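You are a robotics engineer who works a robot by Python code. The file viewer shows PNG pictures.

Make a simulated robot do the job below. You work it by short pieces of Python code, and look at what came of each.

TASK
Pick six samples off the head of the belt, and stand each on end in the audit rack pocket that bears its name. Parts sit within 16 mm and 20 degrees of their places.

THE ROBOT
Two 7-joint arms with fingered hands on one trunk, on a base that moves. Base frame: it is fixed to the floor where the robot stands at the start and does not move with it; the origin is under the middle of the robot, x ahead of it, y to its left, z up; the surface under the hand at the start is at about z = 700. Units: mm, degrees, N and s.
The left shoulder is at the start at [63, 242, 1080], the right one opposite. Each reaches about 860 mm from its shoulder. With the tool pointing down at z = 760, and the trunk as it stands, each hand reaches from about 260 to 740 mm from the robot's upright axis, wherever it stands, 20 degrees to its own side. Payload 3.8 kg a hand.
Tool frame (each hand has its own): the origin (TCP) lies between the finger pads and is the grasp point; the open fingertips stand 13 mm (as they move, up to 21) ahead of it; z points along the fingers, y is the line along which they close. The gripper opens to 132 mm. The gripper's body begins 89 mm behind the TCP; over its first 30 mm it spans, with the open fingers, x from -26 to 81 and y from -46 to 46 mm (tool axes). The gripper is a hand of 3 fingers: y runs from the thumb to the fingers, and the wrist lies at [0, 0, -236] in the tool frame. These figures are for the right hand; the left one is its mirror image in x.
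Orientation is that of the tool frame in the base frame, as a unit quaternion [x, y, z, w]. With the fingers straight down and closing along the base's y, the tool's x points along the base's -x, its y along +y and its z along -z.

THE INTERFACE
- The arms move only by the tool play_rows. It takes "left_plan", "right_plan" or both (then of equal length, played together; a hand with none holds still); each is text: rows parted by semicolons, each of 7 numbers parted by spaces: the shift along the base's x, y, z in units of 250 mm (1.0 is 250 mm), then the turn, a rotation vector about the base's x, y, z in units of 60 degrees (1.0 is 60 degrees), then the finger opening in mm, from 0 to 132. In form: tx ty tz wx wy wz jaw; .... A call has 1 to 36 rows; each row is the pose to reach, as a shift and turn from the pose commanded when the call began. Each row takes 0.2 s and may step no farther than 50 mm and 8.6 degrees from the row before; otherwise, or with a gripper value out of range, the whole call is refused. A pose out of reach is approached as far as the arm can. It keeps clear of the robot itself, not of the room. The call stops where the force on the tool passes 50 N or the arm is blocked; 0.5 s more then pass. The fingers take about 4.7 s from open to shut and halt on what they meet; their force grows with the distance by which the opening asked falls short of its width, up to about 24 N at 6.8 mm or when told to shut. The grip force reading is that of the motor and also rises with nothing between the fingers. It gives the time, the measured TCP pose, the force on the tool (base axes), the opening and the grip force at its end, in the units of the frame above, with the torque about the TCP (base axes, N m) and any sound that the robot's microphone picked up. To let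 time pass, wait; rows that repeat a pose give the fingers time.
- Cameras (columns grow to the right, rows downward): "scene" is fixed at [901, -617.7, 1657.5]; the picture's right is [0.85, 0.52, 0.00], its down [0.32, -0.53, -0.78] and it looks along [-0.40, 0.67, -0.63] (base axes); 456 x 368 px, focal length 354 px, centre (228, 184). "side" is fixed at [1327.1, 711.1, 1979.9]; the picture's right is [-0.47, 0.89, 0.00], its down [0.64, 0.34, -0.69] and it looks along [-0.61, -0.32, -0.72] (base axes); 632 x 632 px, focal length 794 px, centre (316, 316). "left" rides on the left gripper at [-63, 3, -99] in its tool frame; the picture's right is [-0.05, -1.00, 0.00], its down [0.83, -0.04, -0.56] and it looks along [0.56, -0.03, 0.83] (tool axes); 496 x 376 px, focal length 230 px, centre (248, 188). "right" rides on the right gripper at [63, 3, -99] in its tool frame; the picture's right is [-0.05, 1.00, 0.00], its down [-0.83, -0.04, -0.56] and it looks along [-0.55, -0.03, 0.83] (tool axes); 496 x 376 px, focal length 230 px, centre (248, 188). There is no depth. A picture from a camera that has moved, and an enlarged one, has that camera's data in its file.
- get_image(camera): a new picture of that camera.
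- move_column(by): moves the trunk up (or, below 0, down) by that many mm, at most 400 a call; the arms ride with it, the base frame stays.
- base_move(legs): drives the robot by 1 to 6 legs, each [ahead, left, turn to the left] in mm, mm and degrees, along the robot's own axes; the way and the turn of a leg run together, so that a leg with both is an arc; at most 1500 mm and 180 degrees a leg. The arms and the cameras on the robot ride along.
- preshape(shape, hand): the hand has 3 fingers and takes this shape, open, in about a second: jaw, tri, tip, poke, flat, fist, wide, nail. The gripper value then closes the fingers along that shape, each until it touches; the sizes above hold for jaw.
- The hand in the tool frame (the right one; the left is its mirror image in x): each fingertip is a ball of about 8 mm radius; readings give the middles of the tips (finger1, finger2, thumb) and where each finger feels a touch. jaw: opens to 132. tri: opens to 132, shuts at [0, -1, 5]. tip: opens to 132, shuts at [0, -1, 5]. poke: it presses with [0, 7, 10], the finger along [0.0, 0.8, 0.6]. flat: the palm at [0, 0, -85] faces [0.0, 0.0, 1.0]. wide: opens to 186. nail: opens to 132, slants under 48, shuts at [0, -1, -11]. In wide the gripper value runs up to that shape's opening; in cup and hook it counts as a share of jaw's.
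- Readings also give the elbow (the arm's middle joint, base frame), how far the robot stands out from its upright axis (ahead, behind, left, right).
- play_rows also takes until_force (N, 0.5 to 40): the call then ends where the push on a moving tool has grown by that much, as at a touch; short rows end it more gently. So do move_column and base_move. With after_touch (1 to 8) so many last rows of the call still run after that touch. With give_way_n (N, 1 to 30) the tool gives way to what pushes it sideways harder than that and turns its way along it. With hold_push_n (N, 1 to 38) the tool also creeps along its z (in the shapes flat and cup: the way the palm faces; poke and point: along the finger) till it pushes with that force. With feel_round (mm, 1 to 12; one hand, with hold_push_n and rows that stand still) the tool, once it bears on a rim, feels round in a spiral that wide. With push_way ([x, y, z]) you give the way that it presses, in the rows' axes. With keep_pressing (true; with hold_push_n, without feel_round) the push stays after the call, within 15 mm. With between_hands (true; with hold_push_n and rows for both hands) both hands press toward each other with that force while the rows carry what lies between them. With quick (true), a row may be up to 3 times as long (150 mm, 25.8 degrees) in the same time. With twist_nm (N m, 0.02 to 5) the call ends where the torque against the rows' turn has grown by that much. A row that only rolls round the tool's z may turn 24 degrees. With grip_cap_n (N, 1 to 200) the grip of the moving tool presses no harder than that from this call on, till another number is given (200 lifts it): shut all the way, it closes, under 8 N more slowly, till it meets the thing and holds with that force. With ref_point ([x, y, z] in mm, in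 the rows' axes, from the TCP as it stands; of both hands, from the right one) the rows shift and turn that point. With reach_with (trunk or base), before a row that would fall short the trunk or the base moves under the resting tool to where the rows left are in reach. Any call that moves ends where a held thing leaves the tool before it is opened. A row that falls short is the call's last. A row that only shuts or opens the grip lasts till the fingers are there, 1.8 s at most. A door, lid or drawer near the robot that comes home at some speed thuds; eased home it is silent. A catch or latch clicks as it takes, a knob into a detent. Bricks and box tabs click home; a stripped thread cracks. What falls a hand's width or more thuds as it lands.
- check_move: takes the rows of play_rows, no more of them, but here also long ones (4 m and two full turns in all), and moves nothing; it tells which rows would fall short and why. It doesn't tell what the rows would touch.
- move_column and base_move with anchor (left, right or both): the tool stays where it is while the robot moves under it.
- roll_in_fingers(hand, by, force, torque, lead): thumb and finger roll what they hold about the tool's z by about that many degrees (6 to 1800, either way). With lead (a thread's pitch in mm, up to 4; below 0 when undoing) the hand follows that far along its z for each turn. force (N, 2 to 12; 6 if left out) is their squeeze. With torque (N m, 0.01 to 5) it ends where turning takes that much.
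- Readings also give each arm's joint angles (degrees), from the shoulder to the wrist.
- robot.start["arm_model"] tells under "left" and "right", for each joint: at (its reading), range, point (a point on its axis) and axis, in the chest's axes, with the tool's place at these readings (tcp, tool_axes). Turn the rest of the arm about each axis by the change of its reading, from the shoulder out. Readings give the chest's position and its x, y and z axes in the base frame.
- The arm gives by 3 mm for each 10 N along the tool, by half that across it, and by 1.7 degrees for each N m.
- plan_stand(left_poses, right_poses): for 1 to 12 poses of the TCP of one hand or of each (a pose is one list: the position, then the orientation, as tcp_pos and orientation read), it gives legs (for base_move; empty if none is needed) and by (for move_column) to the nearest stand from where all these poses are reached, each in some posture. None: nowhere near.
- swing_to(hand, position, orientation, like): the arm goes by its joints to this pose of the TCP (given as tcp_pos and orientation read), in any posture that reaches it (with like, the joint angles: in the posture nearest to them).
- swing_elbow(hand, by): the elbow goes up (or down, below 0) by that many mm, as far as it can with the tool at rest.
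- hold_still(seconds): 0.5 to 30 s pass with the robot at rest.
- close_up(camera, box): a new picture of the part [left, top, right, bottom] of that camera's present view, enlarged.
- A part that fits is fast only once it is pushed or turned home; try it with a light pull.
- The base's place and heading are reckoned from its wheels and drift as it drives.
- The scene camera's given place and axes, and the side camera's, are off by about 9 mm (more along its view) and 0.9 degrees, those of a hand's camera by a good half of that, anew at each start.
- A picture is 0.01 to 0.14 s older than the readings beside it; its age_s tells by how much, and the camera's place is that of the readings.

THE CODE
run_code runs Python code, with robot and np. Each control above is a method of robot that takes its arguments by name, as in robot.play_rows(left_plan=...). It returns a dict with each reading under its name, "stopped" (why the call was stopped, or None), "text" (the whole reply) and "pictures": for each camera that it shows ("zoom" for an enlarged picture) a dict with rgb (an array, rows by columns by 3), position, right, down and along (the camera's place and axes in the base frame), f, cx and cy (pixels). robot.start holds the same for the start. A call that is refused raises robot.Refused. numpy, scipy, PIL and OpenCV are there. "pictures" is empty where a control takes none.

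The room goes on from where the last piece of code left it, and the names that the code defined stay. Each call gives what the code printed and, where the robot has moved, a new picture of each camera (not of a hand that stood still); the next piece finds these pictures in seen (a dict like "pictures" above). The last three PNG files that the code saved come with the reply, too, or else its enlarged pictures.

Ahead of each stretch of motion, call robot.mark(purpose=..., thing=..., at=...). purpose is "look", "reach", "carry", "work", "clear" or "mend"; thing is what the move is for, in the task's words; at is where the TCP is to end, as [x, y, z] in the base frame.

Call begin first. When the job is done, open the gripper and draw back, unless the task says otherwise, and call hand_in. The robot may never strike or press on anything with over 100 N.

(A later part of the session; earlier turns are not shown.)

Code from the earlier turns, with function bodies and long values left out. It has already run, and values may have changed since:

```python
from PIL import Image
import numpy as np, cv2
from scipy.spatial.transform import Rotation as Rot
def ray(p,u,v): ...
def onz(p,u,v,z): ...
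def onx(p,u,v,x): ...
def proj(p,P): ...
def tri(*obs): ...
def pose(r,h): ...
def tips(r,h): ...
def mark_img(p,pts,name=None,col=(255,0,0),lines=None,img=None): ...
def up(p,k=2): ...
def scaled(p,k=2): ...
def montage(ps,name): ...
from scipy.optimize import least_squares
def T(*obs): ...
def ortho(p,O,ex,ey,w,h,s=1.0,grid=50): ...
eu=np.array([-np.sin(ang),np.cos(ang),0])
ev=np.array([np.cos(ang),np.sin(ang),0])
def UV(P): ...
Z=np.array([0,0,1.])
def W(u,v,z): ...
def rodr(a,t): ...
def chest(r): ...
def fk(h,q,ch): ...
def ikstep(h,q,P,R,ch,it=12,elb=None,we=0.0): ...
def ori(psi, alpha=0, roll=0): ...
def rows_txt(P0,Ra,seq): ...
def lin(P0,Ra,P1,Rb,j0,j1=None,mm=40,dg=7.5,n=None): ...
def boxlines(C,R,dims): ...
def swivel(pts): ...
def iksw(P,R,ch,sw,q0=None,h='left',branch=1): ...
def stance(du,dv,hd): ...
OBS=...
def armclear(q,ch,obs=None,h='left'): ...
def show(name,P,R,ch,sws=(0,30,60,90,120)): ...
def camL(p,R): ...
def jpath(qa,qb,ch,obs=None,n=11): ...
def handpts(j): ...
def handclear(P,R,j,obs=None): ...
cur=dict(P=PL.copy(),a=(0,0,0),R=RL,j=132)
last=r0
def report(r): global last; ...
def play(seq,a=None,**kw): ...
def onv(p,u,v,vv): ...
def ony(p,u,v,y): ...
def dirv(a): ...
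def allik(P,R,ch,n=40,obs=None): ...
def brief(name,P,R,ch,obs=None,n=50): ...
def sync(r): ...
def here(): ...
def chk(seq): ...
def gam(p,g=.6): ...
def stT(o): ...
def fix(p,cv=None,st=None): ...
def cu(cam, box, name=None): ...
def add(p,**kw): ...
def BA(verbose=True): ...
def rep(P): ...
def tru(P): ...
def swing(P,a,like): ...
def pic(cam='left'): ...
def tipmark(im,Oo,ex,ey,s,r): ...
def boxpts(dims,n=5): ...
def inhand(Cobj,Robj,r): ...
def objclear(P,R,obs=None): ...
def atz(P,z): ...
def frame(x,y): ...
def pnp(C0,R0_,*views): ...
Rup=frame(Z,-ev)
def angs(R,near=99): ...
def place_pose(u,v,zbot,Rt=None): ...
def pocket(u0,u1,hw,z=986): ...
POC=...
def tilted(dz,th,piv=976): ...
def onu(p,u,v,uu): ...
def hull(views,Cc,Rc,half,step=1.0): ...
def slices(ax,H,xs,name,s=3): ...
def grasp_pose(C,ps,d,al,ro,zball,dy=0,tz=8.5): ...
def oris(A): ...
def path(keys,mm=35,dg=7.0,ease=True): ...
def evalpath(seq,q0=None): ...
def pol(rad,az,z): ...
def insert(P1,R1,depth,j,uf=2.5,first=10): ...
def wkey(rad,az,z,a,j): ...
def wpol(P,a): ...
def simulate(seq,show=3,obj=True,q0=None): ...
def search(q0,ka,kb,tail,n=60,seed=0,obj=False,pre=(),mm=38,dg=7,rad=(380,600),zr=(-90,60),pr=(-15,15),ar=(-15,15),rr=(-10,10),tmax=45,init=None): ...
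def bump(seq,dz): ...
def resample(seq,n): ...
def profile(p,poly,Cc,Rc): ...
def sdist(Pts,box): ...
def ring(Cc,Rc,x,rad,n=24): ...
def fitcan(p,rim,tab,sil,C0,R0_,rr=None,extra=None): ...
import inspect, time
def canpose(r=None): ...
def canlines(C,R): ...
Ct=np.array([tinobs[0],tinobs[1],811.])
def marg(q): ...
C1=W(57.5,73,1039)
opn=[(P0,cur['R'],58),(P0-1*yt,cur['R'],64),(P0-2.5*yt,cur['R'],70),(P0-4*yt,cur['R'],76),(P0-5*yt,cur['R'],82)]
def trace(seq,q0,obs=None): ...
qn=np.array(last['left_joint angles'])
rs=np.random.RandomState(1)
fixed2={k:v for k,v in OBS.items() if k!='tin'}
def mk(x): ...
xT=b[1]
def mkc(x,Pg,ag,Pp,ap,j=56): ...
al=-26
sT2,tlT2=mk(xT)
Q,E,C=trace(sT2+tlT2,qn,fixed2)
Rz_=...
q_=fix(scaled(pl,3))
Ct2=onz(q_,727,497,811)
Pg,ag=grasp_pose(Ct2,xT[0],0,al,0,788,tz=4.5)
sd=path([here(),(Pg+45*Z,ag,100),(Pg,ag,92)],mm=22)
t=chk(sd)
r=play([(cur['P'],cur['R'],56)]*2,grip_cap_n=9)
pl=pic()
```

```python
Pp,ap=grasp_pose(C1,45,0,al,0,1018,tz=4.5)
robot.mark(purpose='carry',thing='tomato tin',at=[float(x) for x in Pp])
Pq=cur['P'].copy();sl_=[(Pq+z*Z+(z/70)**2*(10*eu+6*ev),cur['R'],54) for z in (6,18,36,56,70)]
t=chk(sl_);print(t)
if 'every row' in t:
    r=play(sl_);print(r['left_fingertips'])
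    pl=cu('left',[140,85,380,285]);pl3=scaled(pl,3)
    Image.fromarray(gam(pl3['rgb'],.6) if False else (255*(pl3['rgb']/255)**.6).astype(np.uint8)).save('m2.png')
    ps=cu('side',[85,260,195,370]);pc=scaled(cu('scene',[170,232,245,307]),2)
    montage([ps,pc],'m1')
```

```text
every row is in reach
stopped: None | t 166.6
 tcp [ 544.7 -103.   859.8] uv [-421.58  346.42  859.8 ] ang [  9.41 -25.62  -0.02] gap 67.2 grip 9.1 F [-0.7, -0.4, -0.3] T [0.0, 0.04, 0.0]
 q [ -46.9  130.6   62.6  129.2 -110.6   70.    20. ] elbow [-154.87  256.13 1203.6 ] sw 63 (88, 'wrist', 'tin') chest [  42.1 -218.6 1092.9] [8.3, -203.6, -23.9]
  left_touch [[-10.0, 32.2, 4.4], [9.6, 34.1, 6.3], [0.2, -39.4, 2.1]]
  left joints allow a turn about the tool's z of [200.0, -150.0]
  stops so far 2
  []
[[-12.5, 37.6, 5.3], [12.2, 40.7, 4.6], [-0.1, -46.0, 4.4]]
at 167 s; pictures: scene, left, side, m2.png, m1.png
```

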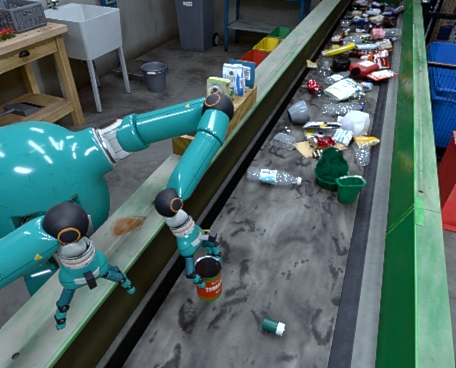

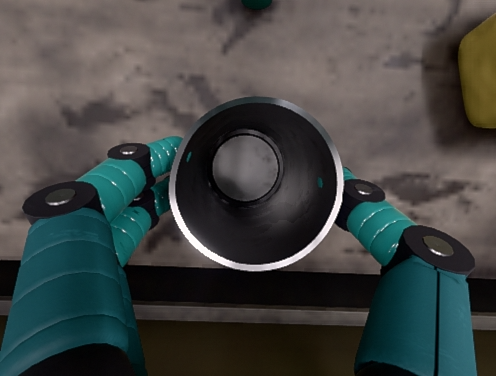

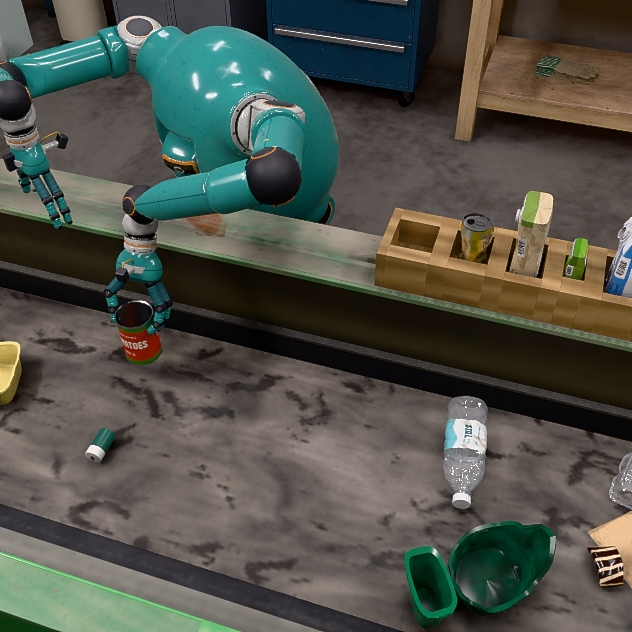

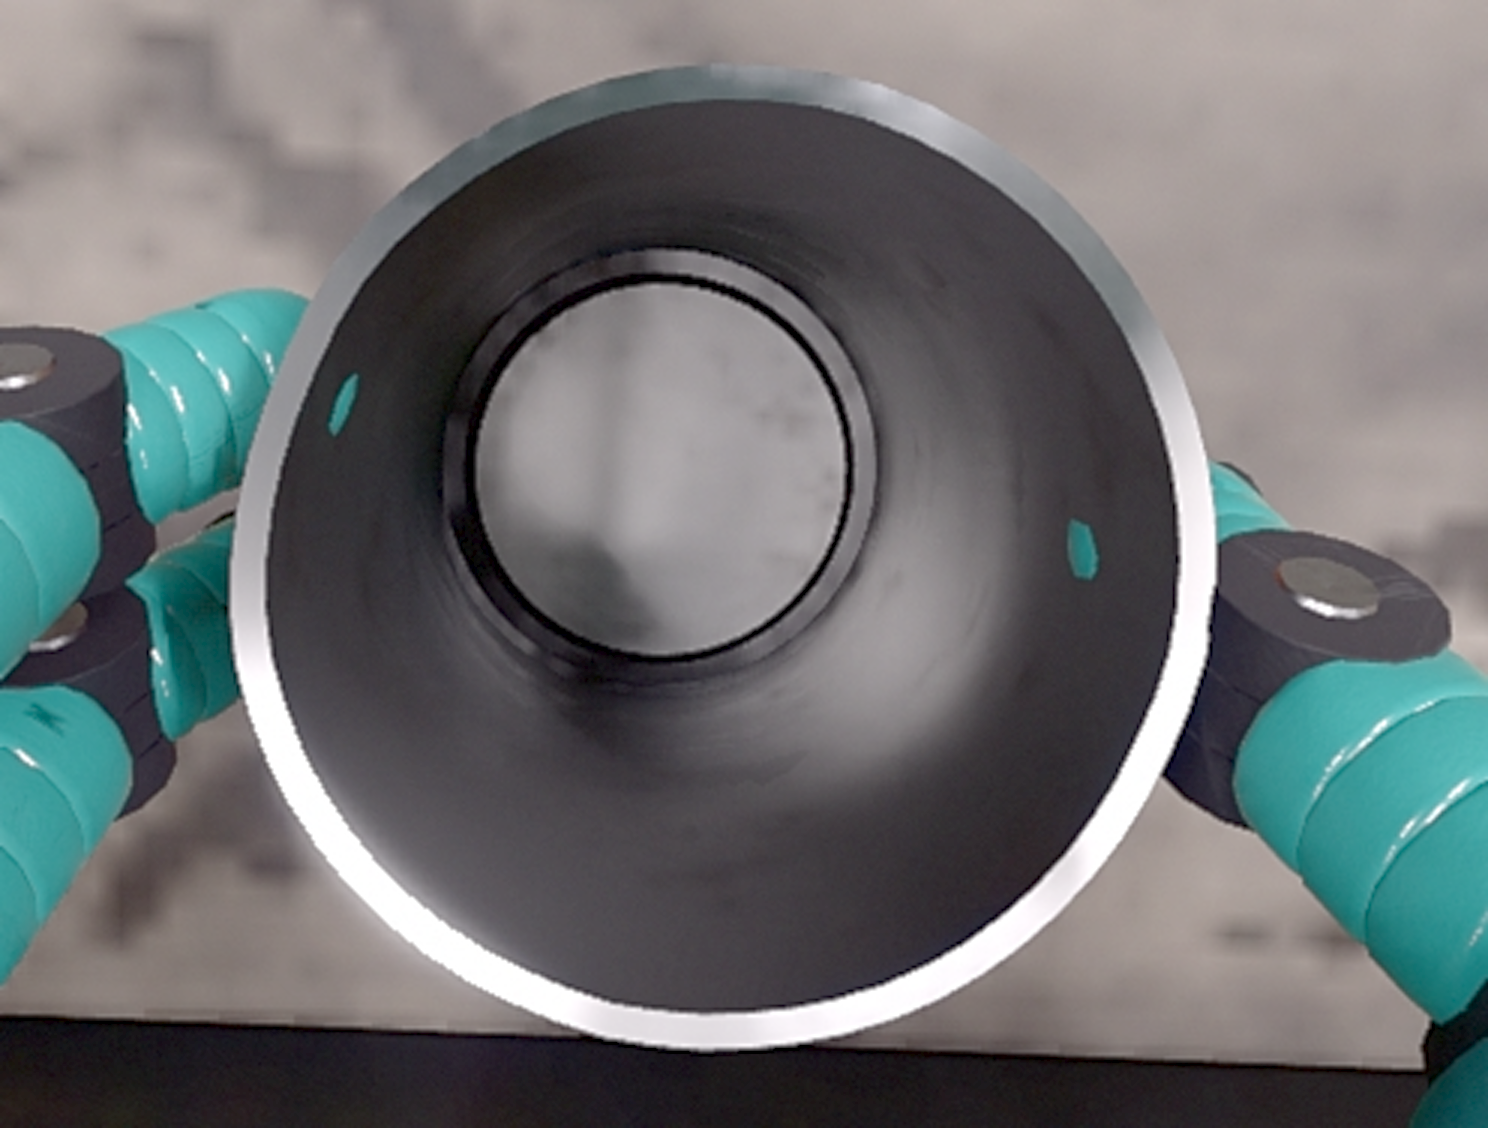

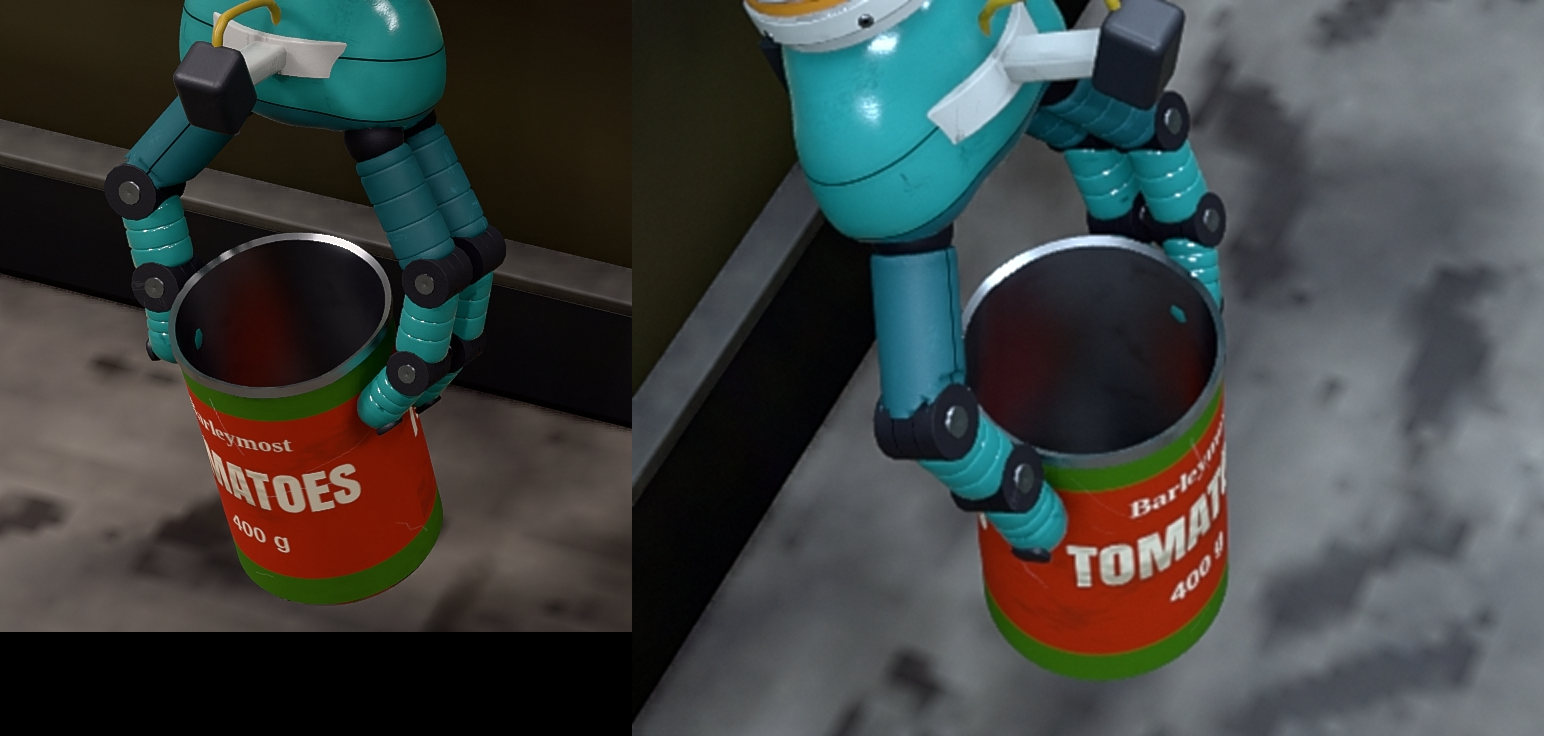

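```python
q_=fix(pl3)
def circ(q,pts,z):
    X=np.array([onz(q,u,v,z) for u,v in pts])[:,:2]
    s=least_squares(lambda x:np.linalg.norm(X-x[:2],axis=1)-x[2],np.r_[X.mean(0),30]);return np.r_[s.x[:2],z],s.x[2]
tp,rt=circ(q_,[(230,590),(750,63),(1215,540),(720,1052),(370,215),(1090,225),(1075,915),(370,915)],880.3)
bt,rb=circ(q_,[(478,470),(662,284),(845,468),(662,653)],775)
print(tp,rt,bt,rb)
ax=(tp-bt)/np.linalg.norm(tp-bt);print(ax,np.degrees(np.arccos(ax[2])))
Rt=Rot.from_rotvec(np.cross(Z,ax))*Rup
c_,R_=inhand(tp-55.5*ax,Rt,last);held=dict(c=c_,R=R_,dims=np.array([111,76,76]))
OBS.pop('tin',None)
qn=np.array(last['left_joint angles'])
def mkc(x):
    Ph,ah=place_pose(57.5,73,1003,Rot.from_euler('z',x[10],degrees=True)*Rup)
    ks=[here(),(W(*x[0:3]),(x[3],x[4],0),54),(W(*x[5:8]),(x[8],x[9],ah[2]),54),(Ph+14*Z+55*ev-28*eu,(ah[0],ah[1],ah[2]),54),(Ph,tuple(ah),54)]
    return path(ks,mm=36),[(Ph-z*Z,ori(*ah),54) for z in (25,50,75)],Ph,ah
x0=np.array([-260,400,955,22,-26,-40,290,1085,40,-28,35.]);sg=np.array([25,25,15,5,2,25,25,10,5,2,3])
best=[];t0=time.time()
while time.time()-t0<35:
    x=(min(best,key=lambda b:b[0])[1] if best else x0)+(len(best)>0)*rs.normal(size=11)*sg*rs.uniform(.2,1)
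    s,tl,Ph,ah=mkc(x);Q,E,C=trace(s+tl,qn)
    m=min(marg(q) for q in Q);oc=min(objclear(p[0],p[1])[0] for p in s[:-3]);hc=handclear(tl[-1][0],tl[-1][1],92,{'can':OBS['can']})[0]
    c=len(s)+10*E.max()+2.0*max(0,4-m)+.3*max(0,60-C.min())+.5*max(0,28-oc)+.4*sum(marg(q)<1 for q in Q)+.5*max(0,14-hc)+.1*(abs(x[4]+26)+abs(x[9]+26))
    best.append((c,x,len(s),m,C.min(),oc,hc))
b=min(best,key=lambda b:b[0]);print(len(best),best[0],b)
sC,tlC,Ph,ah=mkc(b[1]);simulate(sC+tlC,1);print(chk(sC+tlC))
```

```text
[ 547.77 -111.74  880.3 ] 38.87705469832925 [ 549.01 -108.12  775.  ] 29.064260309562943
[-0.01 -0.03  1.  ] 2.0824717629116316
548 (np.float64(44.79889490586458), array([-260.,  400.,  955.,   22.,  -26.,  -40.,  290., 1085.,   40.,  -28.,   35.]), 22, np.float64(0.0006748170403341192), np.int64(31), 27, 12) (np.float64(33.80471039202731), array([-260.35,  377.29,  971.43,   13.87,  -26.  , -111.37,  253.72, 1118.85,   34.63,  -25.94,   39.97]), 21, np.float64(0.0007456935948511045), np.int64(64), 33, 16)
0 [-406.  350.  871.] [  9. -26.   0.] [ -46  127   63  131 -110   71   17] 0 el [-133.  248. 1203.] (123, 'wrist', 'ledge') (108, 'ledge') (78, 'belt')
1 [-376.  357.  889.] [ 10. -26.   0.] [ -43  119   63  132 -109   73   11] 0 el [ -96.  230. 1198.] (133, 'upper', 'ledge') (122, 'ledge') (96, 'belt')
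2 [-346.  363.  907.] [ 10. -26.   0.] [ -41  112   64  133 -106   76    4] 0 el [ -62.  209. 1189.] (133, 'upper', 'ledge') (137, 'ledge') (115, 'belt')
3 [-317.  368.  927.] [ 11. -26.   0.] [ -39  105   66  133 -104   79   -3] 0 el [ -34.  188. 1177.] (128, 'upper', 'rack') (153, 'ledge') (134, 'belt')
4 [-289.  373.  948.] [ 12. -26.   0.] [ -37   99   69  132 -102   84   -9] 0 el [ -13.  169. 1164.] (111, 'upper', 'rack') (170, 'ledge') (152, 'skirt')
5 [-261.  377.  971.] [ 14. -26.   0.] [-35  95  73 130 -99  88 -14] 0 el [   2.  153. 1152.] (99, 'upper', 'rack') (190, 'ledge') (168, 'skirt')
6 [-237.  375.  996.] [ 16. -26.  -0.] [-34  92  77 129 -96  93 -18] 0 el [  12.  141. 1143.] (90, 'upper', 'rack') (208, 'ledge') (183, 'skirt')
7 [-216.  364. 1023.] [ 18. -26.  -0.] [-32  89  82 128 -94 100 -19] 0 el [  19.  131. 1136.] (82, 'upper', 'rack') (217, 'ledge') (174, 'ledge')
8 [-197.  347. 1049.] [ 21. -26.  -1.] [-31  87  88 128 -91 107 -18] 0 el [  24.  124. 1131.] (77, 'upper', 'rack') (216, 'ledge') (164, 'ledge')
9 [-179.  328. 1072.] [ 24. -26.  -1.] [-29  86  94 128 -88 113 -17] 0 el [  27.  119. 1126.] (73, 'upper', 'can') (216, 'ledge') (156, 'ledge')
10 [-160.  306. 1093.] [ 27. -26.  -1.] [-39  84 106 128 -83 115 -15] 0 el [  36.   96. 1141.] (71, 'upper', 'can') (204, 'rack') (150, 'ledge')
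11 [-140.  282. 1110.] [ 31. -26.  -2.] [-49  79 117 129 -79 115 -15] 0 el [  45.   63. 1156.] (75, 'upper', 'can') (185, 'rack') (145, 'ledge')
12 [-116.  257. 1119.] [ 34. -26.  -2.] [-53  74 123 129 -76 115 -16] 0 el [  53.   27. 1161.] (79, 'upper', 'can') (164, 'rack') (126, 'rack')
13 [ -88.  235. 1118.] [ 37. -26.  -2.] [-55  67 125 130 -75 115 -18] 0 el [  59.  -10. 1156.] (84, 'upper', 'can') (140, 'rack') (95, 'rack')
14 [ -60.  213. 1117.] [ 41. -26.  -2.] [-56  60 125 130 -75 115 -21] 0 el [  60.  -46. 1150.] (96, 'upper', 'rack') (122, 'rack') (66, 'rack')
15 [ -32.  191. 1115.] [ 44. -25.  -2.] [-57  54 125 129 -75 115 -25] 0 el [  58.  -81. 1142.] (100, 'upper', 'rack') (110, 'rack') (42, 'rack')
16 [  -4.  168. 1113.] [ 47. -25.  -2.] [-57  48 125 128 -76 115 -30] 0 el [  52. -113. 1134.] (106, 'upper', 'rack') (106, 'rack') (35, 'rack')
17 [  20.  143. 1110.] [ 49. -25.  -2.] [-57  42 125 127 -76 115 -35] 0 el [  43. -144. 1124.] (115, 'upper', 'rack') (98, 'can') (33, 'rack')
18 [  41.  114. 1106.] [ 49. -25.  -2.] [-57  36 125 126 -77 115 -42] 0 el [  31. -174. 1112.] (124, 'upper', 'rack') (72, 'can') (29, 'rack')
19 [  57.   83. 1098.] [ 49. -25.  -2.] [-56  30 125 126 -77 115 -49] 0 el [  16. -202. 1096.] (119, 'wrist', 'can') (52, 'can') (21, 'rack')
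20 [  64.   67. 1093.] [ 49. -25.  -2.] [-55  27 125 125 -77 115 -52] 0 el [   7. -215. 1089.] (114, 'wrist', 'can') (46, 'can') (16, 'rack')
21 [  64.   67. 1068.] [ 49. -25.  -2.] [-52  25 123 128 -80 114 -53] 0 el [   3. -218. 1066.] (95, 'wrist', 'can') (29, 'can') (-9, 'rack')
22 [  64.   67. 1043.] [ 49. -25.  -2.] [-49  22 120 131 -83 114 -54] 0 el [  -2. -221. 1044.] (78, 'wrist', 'can') (25, 'can') (-34, 'rack')
23 [  64.   67. 1018.] [ 49. -25.  -2.] [-46  20 117 134 -87 113 -55] 0 el [ -10. -223. 1021.] (64, 'wrist', 'can') (12, 'rack') (-31, 'rack')
every row is in reach
at 167 s; pictures: scene, side
```

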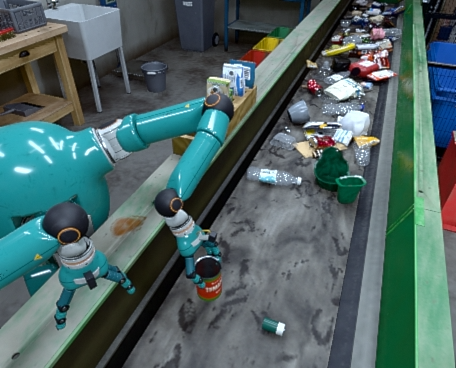

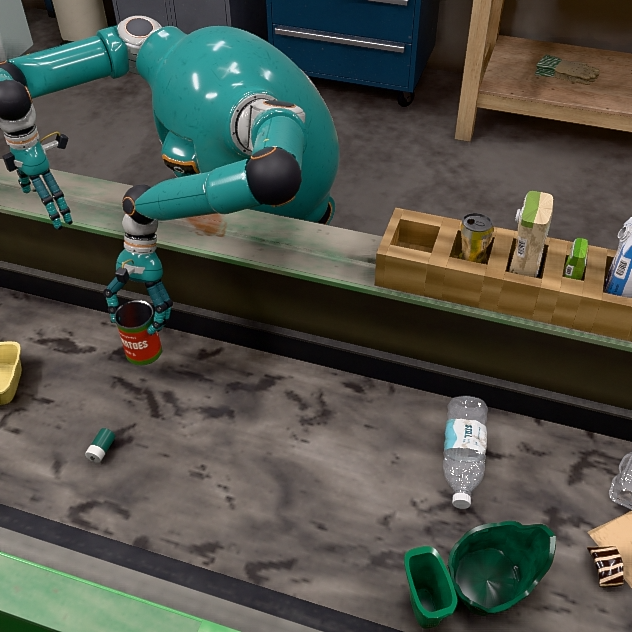

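```python
x0=np.array([-260,390,960,16,-30,-80,280,1100,32,-38,34.]);sg=np.array([20,20,15,5,3,20,20,10,5,3,3])
best=[];t0=time.time()
while time.time()-t0<45:
    x=(min(best,key=lambda b:b[0])[1] if best else x0)+(len(best)>0)*rs.normal(size=11)*sg*rs.uniform(.2,1)
    s,tl,Ph,ah=mkc(x);Q,E,C=trace(s+tl,qn)
    ms=np.array([marg(q) for q in Q]);oc=min(objclear(p[0],p[1])[0] for p in s[:-3]);hc=handclear(tl[-1][0],tl[-1][1],90,{'can':OBS['can']})[0]
    c=len(s)+10*E.max()+.25*np.maximum(0,4-ms).sum()+.3*max(0,60-C.min())+.5*max(0,28-oc)+.7*max(0,14-hc)+.05*(abs(x[4]+26)+abs(x[9]+26))
    best.append((c,x,len(s),ms.min(),C.min(),oc,hc))
b=min(best,key=lambda b:b[0]);print(len(best),best[0],b)
sC,tlC,Ph,ah=mkc(b[1]);simulate(sC+tlC,1);print(chk(sC+tlC))
```

```text
717 (np.float64(45.15048180802091), array([-260.,  390.,  960.,   16.,  -30.,  -80.,  280., 1100.,   32.,  -38.,   34.]), 21, np.float64(0.0007683154324098496), np.int64(28), 27, 12) (np.float64(33.12162949785931), array([-248.47,  375.55,  919.65,   -0.66,  -24.94, -111.82,  271.79, 1096.25,   39.4 ,  -21.74,   44.21]), 21, np.float64(0.0006381016713703502), np.int64(60), 29, 20)
0 [-404.  349.  864.] [  7. -26.  -0.] [ -46  126   62  131 -112   69   16] 0 el [-129.  247. 1201.] (120, 'wrist', 'ledge') (105, 'ledge') (72, 'belt')
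1 [-369.  356.  871.] [  4. -26.   0.] [ -45  117   61  133 -113   68    5] 0 el [ -83.  224. 1192.] (129, 'wrist', 'ledge') (114, 'ledge') (79, 'belt')
2 [-335.  361.  880.] [  2. -26.   0.] [ -44  108   61  134 -111   68   -5] 0 el [ -42.  196. 1178.] (133, 'upper', 'rack') (124, 'ledge') (88, 'belt')
3 [-302.  367.  892.] [  0. -25.   0.] [ -43   99   63  134 -109   70  -16] 0 el [ -11.  166. 1163.] (111, 'upper', 'rack') (135, 'ledge') (100, 'belt')
4 [-270.  372.  907.] [ -1. -25.   0.] [ -42   92   66  133 -105   72  -26] 0 el [  12.  138. 1149.] (95, 'upper', 'rack') (147, 'ledge') (115, 'belt')
5 [-240.  376.  926.] [ -0. -25.  -0.] [ -42   87   70  131 -101   75  -34] 0 el [  27.  115. 1138.] (79, 'upper', 'can') (162, 'ledge') (135, 'belt')
6 [-217.  371.  953.] [  3. -24.  -0.] [-41  84  75 130 -97  81 -35] 0 el [  35.  101. 1132.] (67, 'upper', 'can') (177, 'ledge') (149, 'skirt')
7 [-199.  361.  982.] [  9. -24.  -1.] [-41  82  82 129 -94  89 -33] 0 el [  38.   94. 1130.] (62, 'upper', 'can') (192, 'ledge') (163, 'skirt')
8 [-183.  347. 1011.] [ 15. -23.  -1.] [-40  81  88 129 -91  96 -28] 0 el [  40.   89. 1130.] (60, 'upper', 'can') (198, 'ledge') (154, 'ledge')
9 [-168.  331. 1039.] [ 22. -23.  -1.] [-40  81  95 128 -87 104 -23] 0 el [  41.   87. 1132.] (60, 'upper', 'can') (197, 'ledge') (141, 'ledge')
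10 [-151.  312. 1065.] [ 28. -22.  -2.] [-40  81 101 127 -84 111 -18] 0 el [  41.   84. 1134.] (61, 'upper', 'can') (189, 'rack') (134, 'ledge')
11 [-132.  291. 1086.] [ 35. -22.  -2.] [-45  79 109 127 -81 115 -13] 0 el [  45.   69. 1145.] (66, 'upper', 'can') (173, 'rack') (131, 'ledge')
12 [-107.  268. 1097.] [ 40. -22.  -2.] [-52  74 116 127 -78 115 -12] 0 el [  53.   34. 1156.] (74, 'upper', 'can') (151, 'rack') (123, 'rack')
13 [ -80.  245. 1100.] [ 44. -22.  -2.] [-55  68 119 128 -77 115 -14] 0 el [  58.   -2. 1155.] (80, 'upper', 'can') (128, 'rack') (92, 'rack')
14 [ -53.  221. 1103.] [ 47. -23.  -2.] [-56  61 121 129 -77 115 -16] 0 el [  60.  -39. 1152.] (94, 'upper', 'can') (110, 'rack') (61, 'rack')
15 [ -27.  196. 1105.] [ 50. -23.  -2.] [-57  55 122 129 -77 115 -20] 0 el [  58.  -76. 1146.] (101, 'upper', 'rack') (100, 'rack') (34, 'rack')
16 [  -2.  171. 1106.] [ 52. -24.  -2.] [-58  49 123 129 -77 115 -25] 0 el [  52. -110. 1138.] (108, 'upper', 'rack') (100, 'rack') (29, 'rack')
17 [  21.  143. 1107.] [ 53. -25.  -2.] [-58  42 124 128 -77 115 -31] 0 el [  43. -143. 1129.] (117, 'upper', 'rack') (96, 'can') (30, 'rack')
18 [  41.  113. 1107.] [ 54. -25.  -2.] [-58  36 125 127 -77 115 -37] 0 el [  31. -174. 1119.] (128, 'upper', 'rack') (73, 'can') (29, 'rack')
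19 [  57.   83. 1099.] [ 54. -25.  -2.] [-57  30 125 127 -78 115 -44] 0 el [  15. -203. 1102.] (121, 'wrist', 'can') (54, 'can') (21, 'rack')
20 [  64.   67. 1093.] [ 54. -25.  -2.] [-56  27 125 126 -78 115 -48] 0 el [   7. -216. 1093.] (115, 'wrist', 'can') (47, 'can') (16, 'rack')
21 [  64.   67. 1068.] [ 54. -25.  -2.] [-53  25 122 130 -81 114 -48] 0 el [   3. -219. 1071.] (96, 'wrist', 'can') (31, 'can') (-9, 'rack')
22 [  64.   67. 1043.] [ 54. -25.  -2.] [-50  23 120 132 -84 114 -49] 0 el [  -2. -222. 1049.] (79, 'wrist', 'can') (27, 'can') (-34, 'rack')
23 [  64.   67. 1018.] [ 54. -25.  -2.] [-47  20 117 135 -87 113 -50] 0 el [  -9. -224. 1026.] (66, 'wrist', 'can') (12, 'rack') (-31, 'rack')
every row is in reach
at 167 s; pictures: scene, side
```

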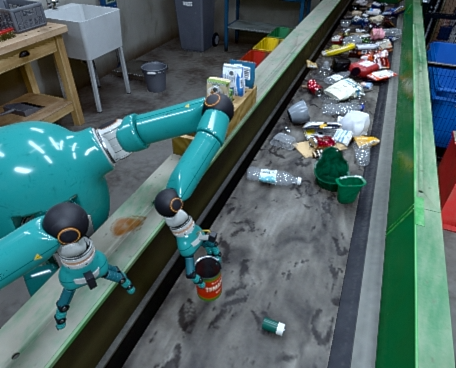

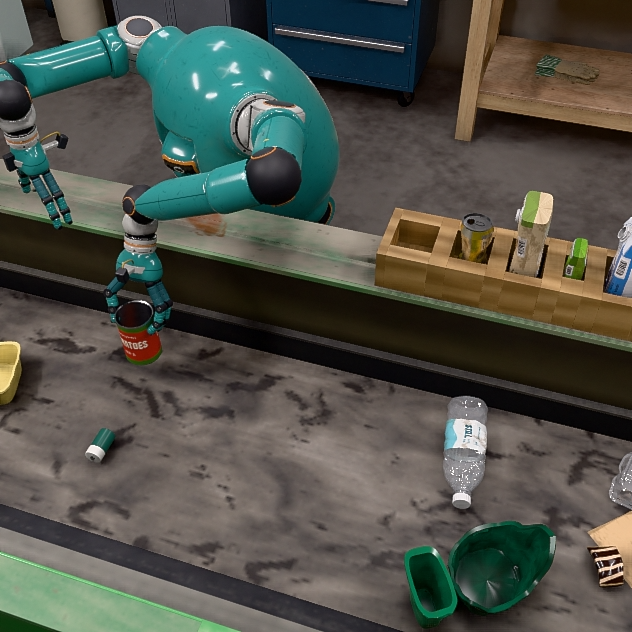

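```python
sC,tlC,Ph,ah=mkc(np.array([-260.35,377.29,971.43,15,-26,-111.37,253.72,1116,34.63,-26,39.]))
t=chk(sC+tlC);print(t)
if 'every row' in t:
    robot.mark(purpose='carry',thing='tomato tin',at=[float(x) for x in Ph-73*Z])
    r=play(sC,ah)
    Cc,Rc=canpose();print(UV(Cc),Rc.apply([1,0,0]))
    ps=cu('side',[360,155,470,265]);pc=cu('scene',[160,85,235,160]);pl=pic()
    L=ring(Cc,Rc,55.5,38)+ring(Cc,Rc,-55.5,37.5)+pocket(*POC['tin'])
    montage([mark_img(fix(p),[],lines=L) for p in (ps,scaled(pc,2))],'m')
    montage([ps,scaled(pc,2)],'m1')
    montage([mark_img(fix(scaled(pl,2)),[],lines=L+pocket(*POC['can'])+pocket(0,560,73)),scaled(pl,2)],'m2')
```

```text
every row is in reach
stopped: None | t 171.2
 tcp [ 193.1  331.7 1096.5] uv [  62.77   67.15 1096.5 ] ang [ 48.16 -24.65  -2.07] gap 67.2 grip 9.1 F [-0.4, 0.1, -0.5] T [-0.03, 0.0, 0.02]
 q [-60.2  23.5 122.6 125.1 -74.6 108.6 -55. ] elbow [  -6.61 -233.81 1108.9 ] sw 122 (117, 'wrist', 'can') chest [  42.4 -218.4 1092.7] [8.4, -203.6, -23.9]
  left_touch [[-9.8, 31.9, 4.7], [10.6, 34.0, 5.7], [0.4, -40.2, 2.1]]
  left joints allow a turn about the tool's z of [120.0, -230.0]
  stops so far 2
  []
[  56.19   73.04 1061.69] [-0.  0.  1.]
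at 171 s; pictures: scene, left, side, m.png, m1.png, m2.png
```

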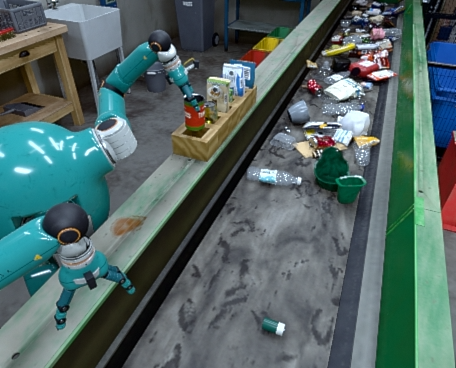

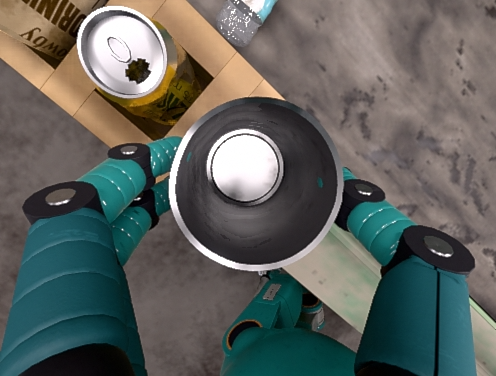

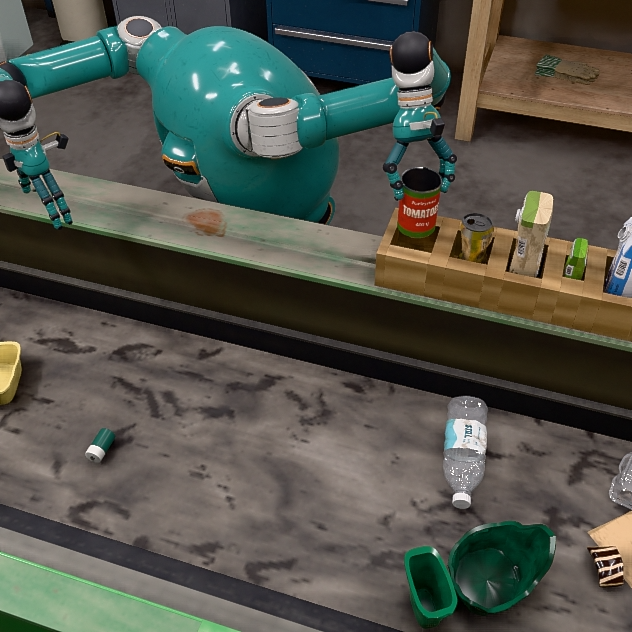

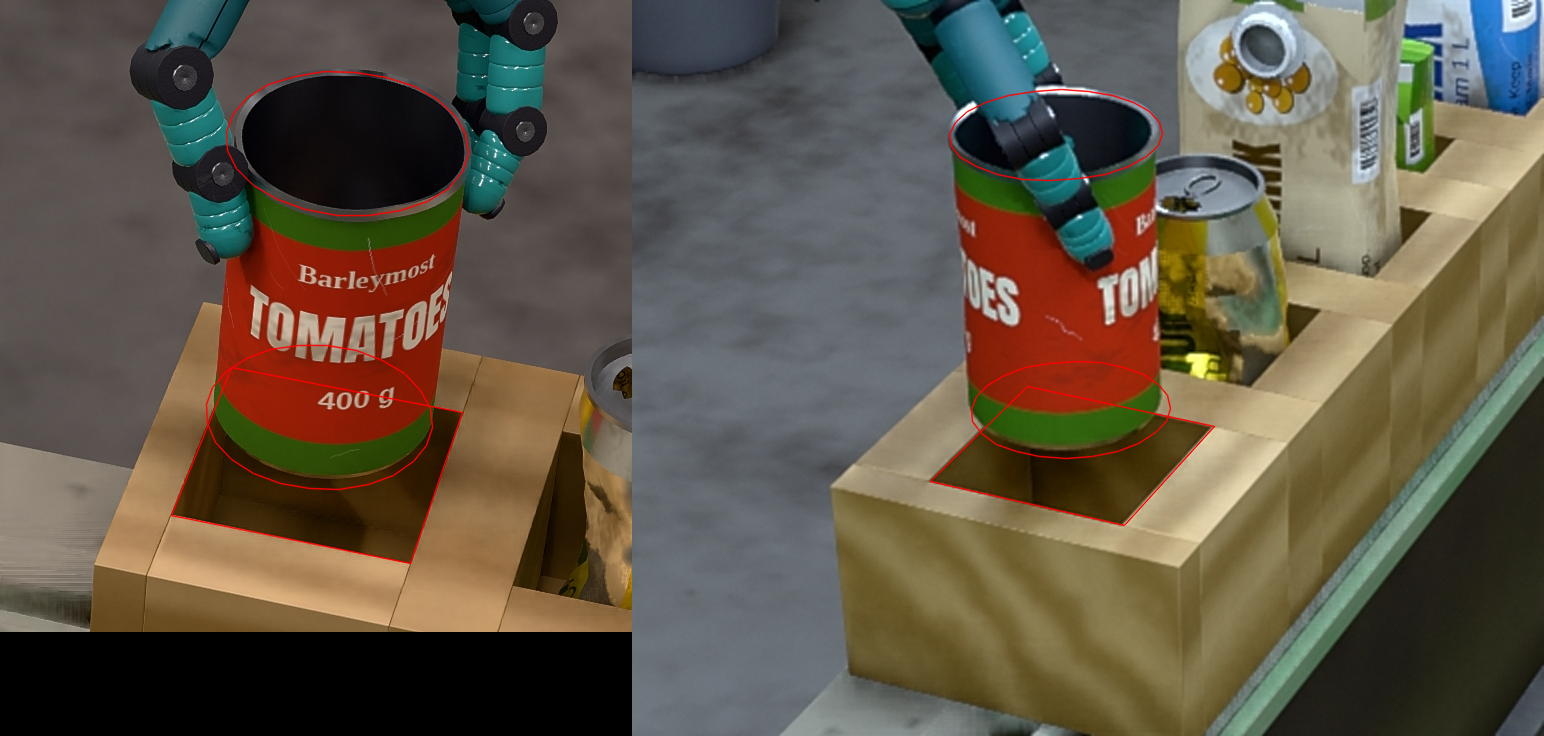

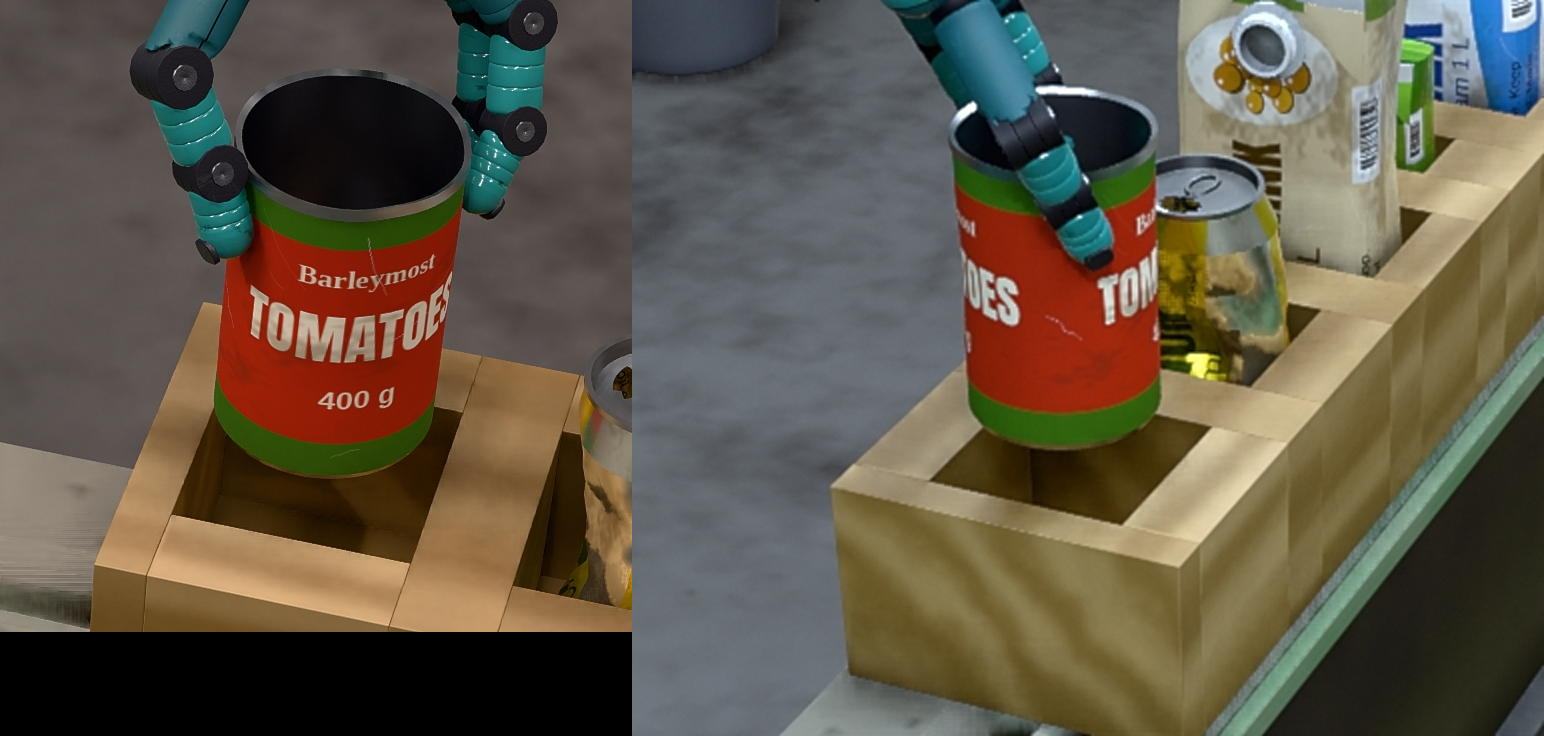

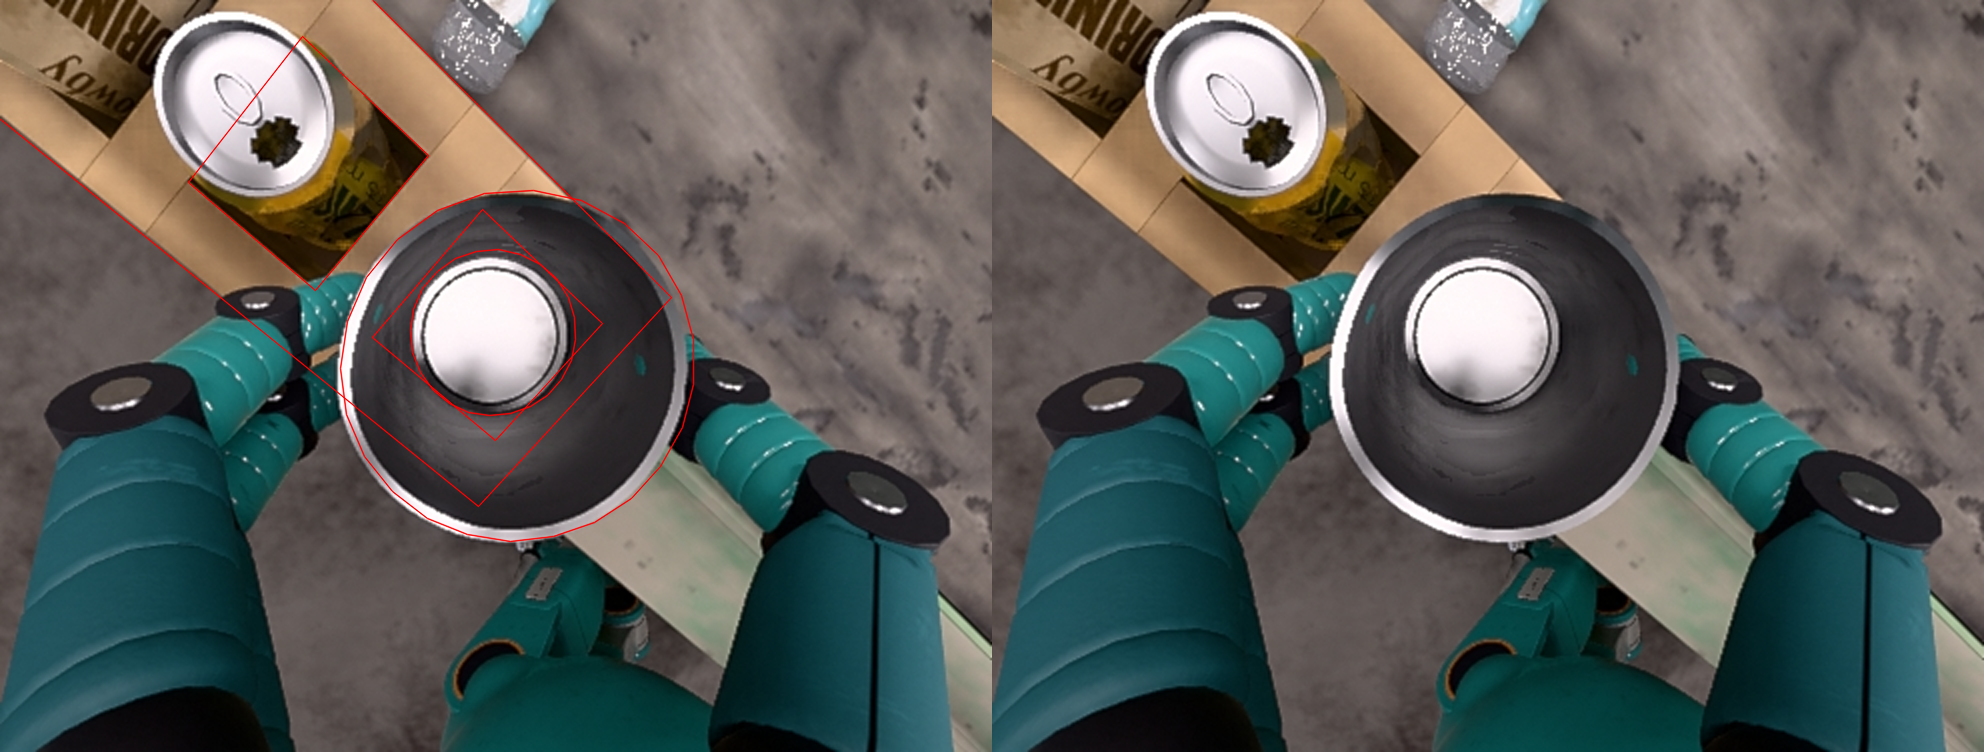

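```python
r=insert(cur['P']-0.5*eu+1.5*ev,cur['R'],78,54)
Cc,Rc=canpose();print(UV(Cc),Rc.apply([1,0,0]),'bottom',Cc[2]-55.5)
ps=cu('side',[360,165,470,275]);pc=cu('scene',[160,85,235,160])
montage([ps,scaled(pc,2)],'m1')
```

```text
every row is in reach
stopped: stopped in row 18 (left hand): the force on the tool changed by as much as was asked; the commanded pose now lies on the row's line, as far along as the tool got | t 175.6
 tcp [ 194.3  332.9 1017.3] uv [  63.77   68.52 1017.3 ] ang [ 48.3  -24.58  -1.94] gap 67.4 grip 8.9 F [-0.6, 1.0, 0.5] T [0.04, 0.03, 0.0]
 q [-54.   15.8 111.9 134.  -83.5 102.3 -57.3] elbow [ -29.4  -254.84 1060.6 ] sw 119 (64, 'wrist', 'can') chest [  42.3 -218.5 1093. ] [8.3, -203.6, -23.9]
  left_touch [[-10.5, 32.1, 3.7], [10.1, 33.9, 6.2], [1.0, -40.0, 2.5]]
  left joints allow a turn about the tool's z of [110.0, -230.0]
  stops so far 2
  stopped in row 18 (left hand) the force on the tool changed by as much as was asked; the commanded pose now lies on the row's line, as far along as the tool got
  []
[ 57.23  74.34 982.48] [-0.  0.  1.] bottom 926.9806206062698
at 176 s; pictures: scene, left, side, m1.png
```

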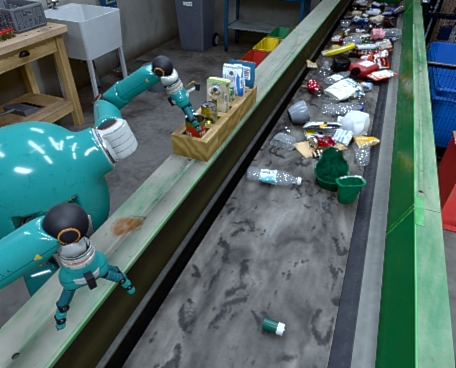

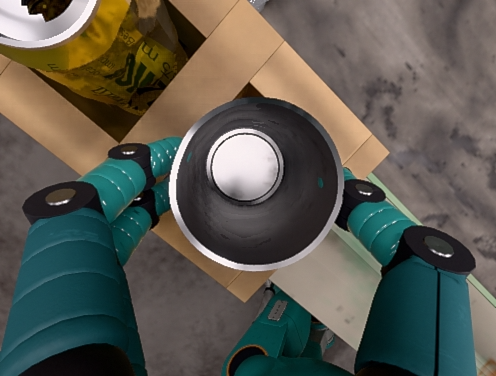

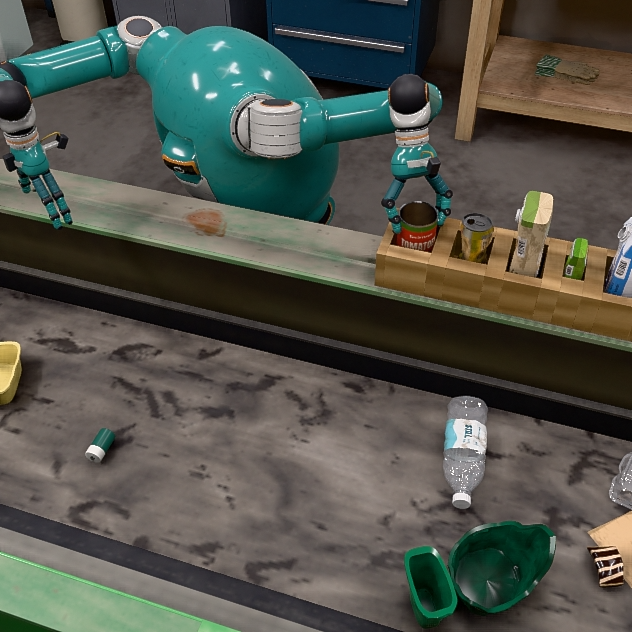

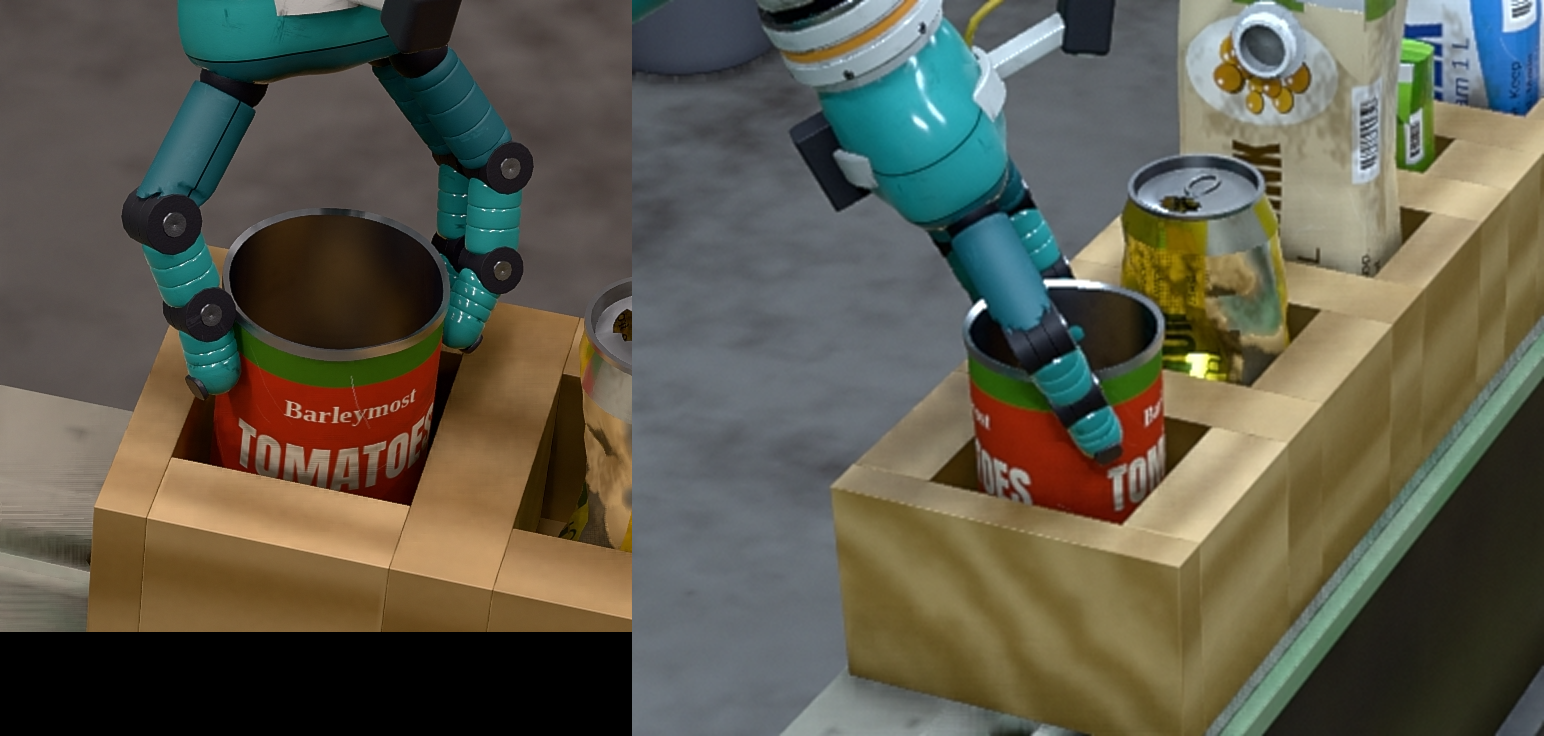

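```python
P0=cur['P'].copy();a0_=np.array(cur['a']);yt=cur['R'].apply([0,1,0])
txy=W(57.5,73,0);OBS['tin']=(txy[0],txy[1],38,1039)
opn=[(P0,cur['R'],74),(P0-1*yt,cur['R'],80),(P0-2.5*yt,cur['R'],86),(P0-4*yt,cur['R'],92),(P0-4*yt,cur['R'],92)]
ae=(36,-34,0);Pe=W(-95,190,1115)
sr=path([(P0-4*yt,tuple(a0_),92),(P0-4*yt+45*Z,tuple(a0_),95),(P0-4*yt+82*Z-22*eu+14*ev,tuple(a0_+[-1,-3,1]),102),(Pe,ae,120)],mm=32)
simulate(opn[-1:]+sr,1,obj=False)
t=chk(opn+sr);print(t)
if 'every row' in t and min(handclear(*s)[0] for s in sr)>2:
    robot.mark(purpose='clear',thing='tomato tin',at=[float(x) for x in Pe])
    r=play(opn)
    if r['left_finger_gap']>88:
        r=play(sr,ae)
        montage([cu('side',[370,130,632,392])],'m1');montage([scaled(cu('scene',[160,50,275,165]),3)],'m2')
```

```text
0 [  60.   71. 1017.] [ 48. -25.  -2.] [-54  16 112 135 -84 102 -56] 0 el [ -26. -252. 1061.] (17, 'wrist', 'tin') (3, 'tin') 
1 [  60.   71. 1032.] [ 48. -25.  -2.] [-56  17 113 133 -81 103 -56] 0 el [ -23. -251. 1073.] (32, 'wrist', 'tin') (3, 'tin') 
2 [  60.   71. 1061.] [ 48. -25.  -2.] [-59  20 117 130 -78 104 -55] 0 el [ -18. -248. 1097.] (61, 'wrist', 'tin') (14, 'tin') 
3 [  51.   77. 1088.] [ 48. -26.  -1.] [-62  22 120 129 -75 104 -53] 0 el [ -16. -244. 1118.] (87, 'wrist', 'tin') (30, 'tin') 
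4 [  30.   91. 1102.] [ 47. -28.  -1.] [-64  23 124 132 -72 102 -49] 0 el [ -12. -239. 1133.] (100, 'wrist', 'tin') (43, 'tin') 
5 [   7.  108. 1107.] [ 45. -30.  -0.] [-65  26 126 135 -71 100 -44] 0 el [  -8. -231. 1145.] (108, 'wrist', 'tin') (49, 'tin') 
6 [ -16.  125. 1111.] [ 44. -31.  -0.] [-66  29 128 138 -70  99 -40] 0 el [   2. -215. 1155.] (119, 'wrist', 'tin') (52, 'tin') 
7 [ -39.  143. 1113.] [ 41. -32.  -0.] [-66  35 130 140 -69  99 -34] 0 el [  16. -192. 1162.] (131, 'wrist', 'tin') (56, 'tin') 
8 [ -61.  162. 1114.] [ 39. -33.  -0.] [-66  40 132 142 -69 100 -29] 0 el [  29. -163. 1171.] (141, 'upper', 'ledge') (68, 'tin') 
9 [ -84.  181. 1115.] [ 37. -34.  -0.] [-66  47 133 142 -70 100 -24] 0 el [  40. -129. 1179.] (139, 'upper', 'rack') (87, 'tin') 
10 [ -95.  190. 1115.] [ 36. -34.   0.] [-66  50 134 143 -70 101 -21] 0 el [  44. -111. 1183.] (132, 'upper', 'tin') (98, 'tin') 
every row is in reach
stopped: None | t 177.5
 tcp [ 198.3  330.7 1016.4] uv [  60.97   72.13 1016.4 ] ang [ 48.05 -24.58  -1.88] gap 88.7 grip 0.1 F [-0.2, 0.3, 0.6] T [0.0, 0.01, 0.0]
 q [-54.1  16.4 111.6 134.4 -83.5 102.1 -56.3] elbow [ -24.37 -252.72 1059.3 ] sw 119 (17, 'wrist', 'tin') chest [  42.2 -218.4 1093. ] [8.3, -203.6, -23.9]
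  left joints allow a turn about the tool's z of [110.0, -230.0]
  stops so far 2
  []
stopped: None | t 179.9
 tcp [ 341.2  195.  1112. ] uv [ -95.42  192.04 1112.  ] ang [ 36.02 -33.96  -0.04] gap 118.2 grip 0.0 F [0.4, -0.2, -0.8] T [-0.03, 0.02, 0.0]
 q [-66.5  50.5 133.3 142.9 -70.4 100.1 -21.2] elbow [  43.24 -111.91 1184.6 ] sw 106 (132, 'upper', 'tin') chest [  41.2 -217.2 1092.2] [8.3, -203.6, -23.9]
  left joints allow a turn about the tool's z of [150.0, -190.0]
  stops so far 2
  []
at 180 s; pictures: scene, left, side, m1.png, m2.png
```

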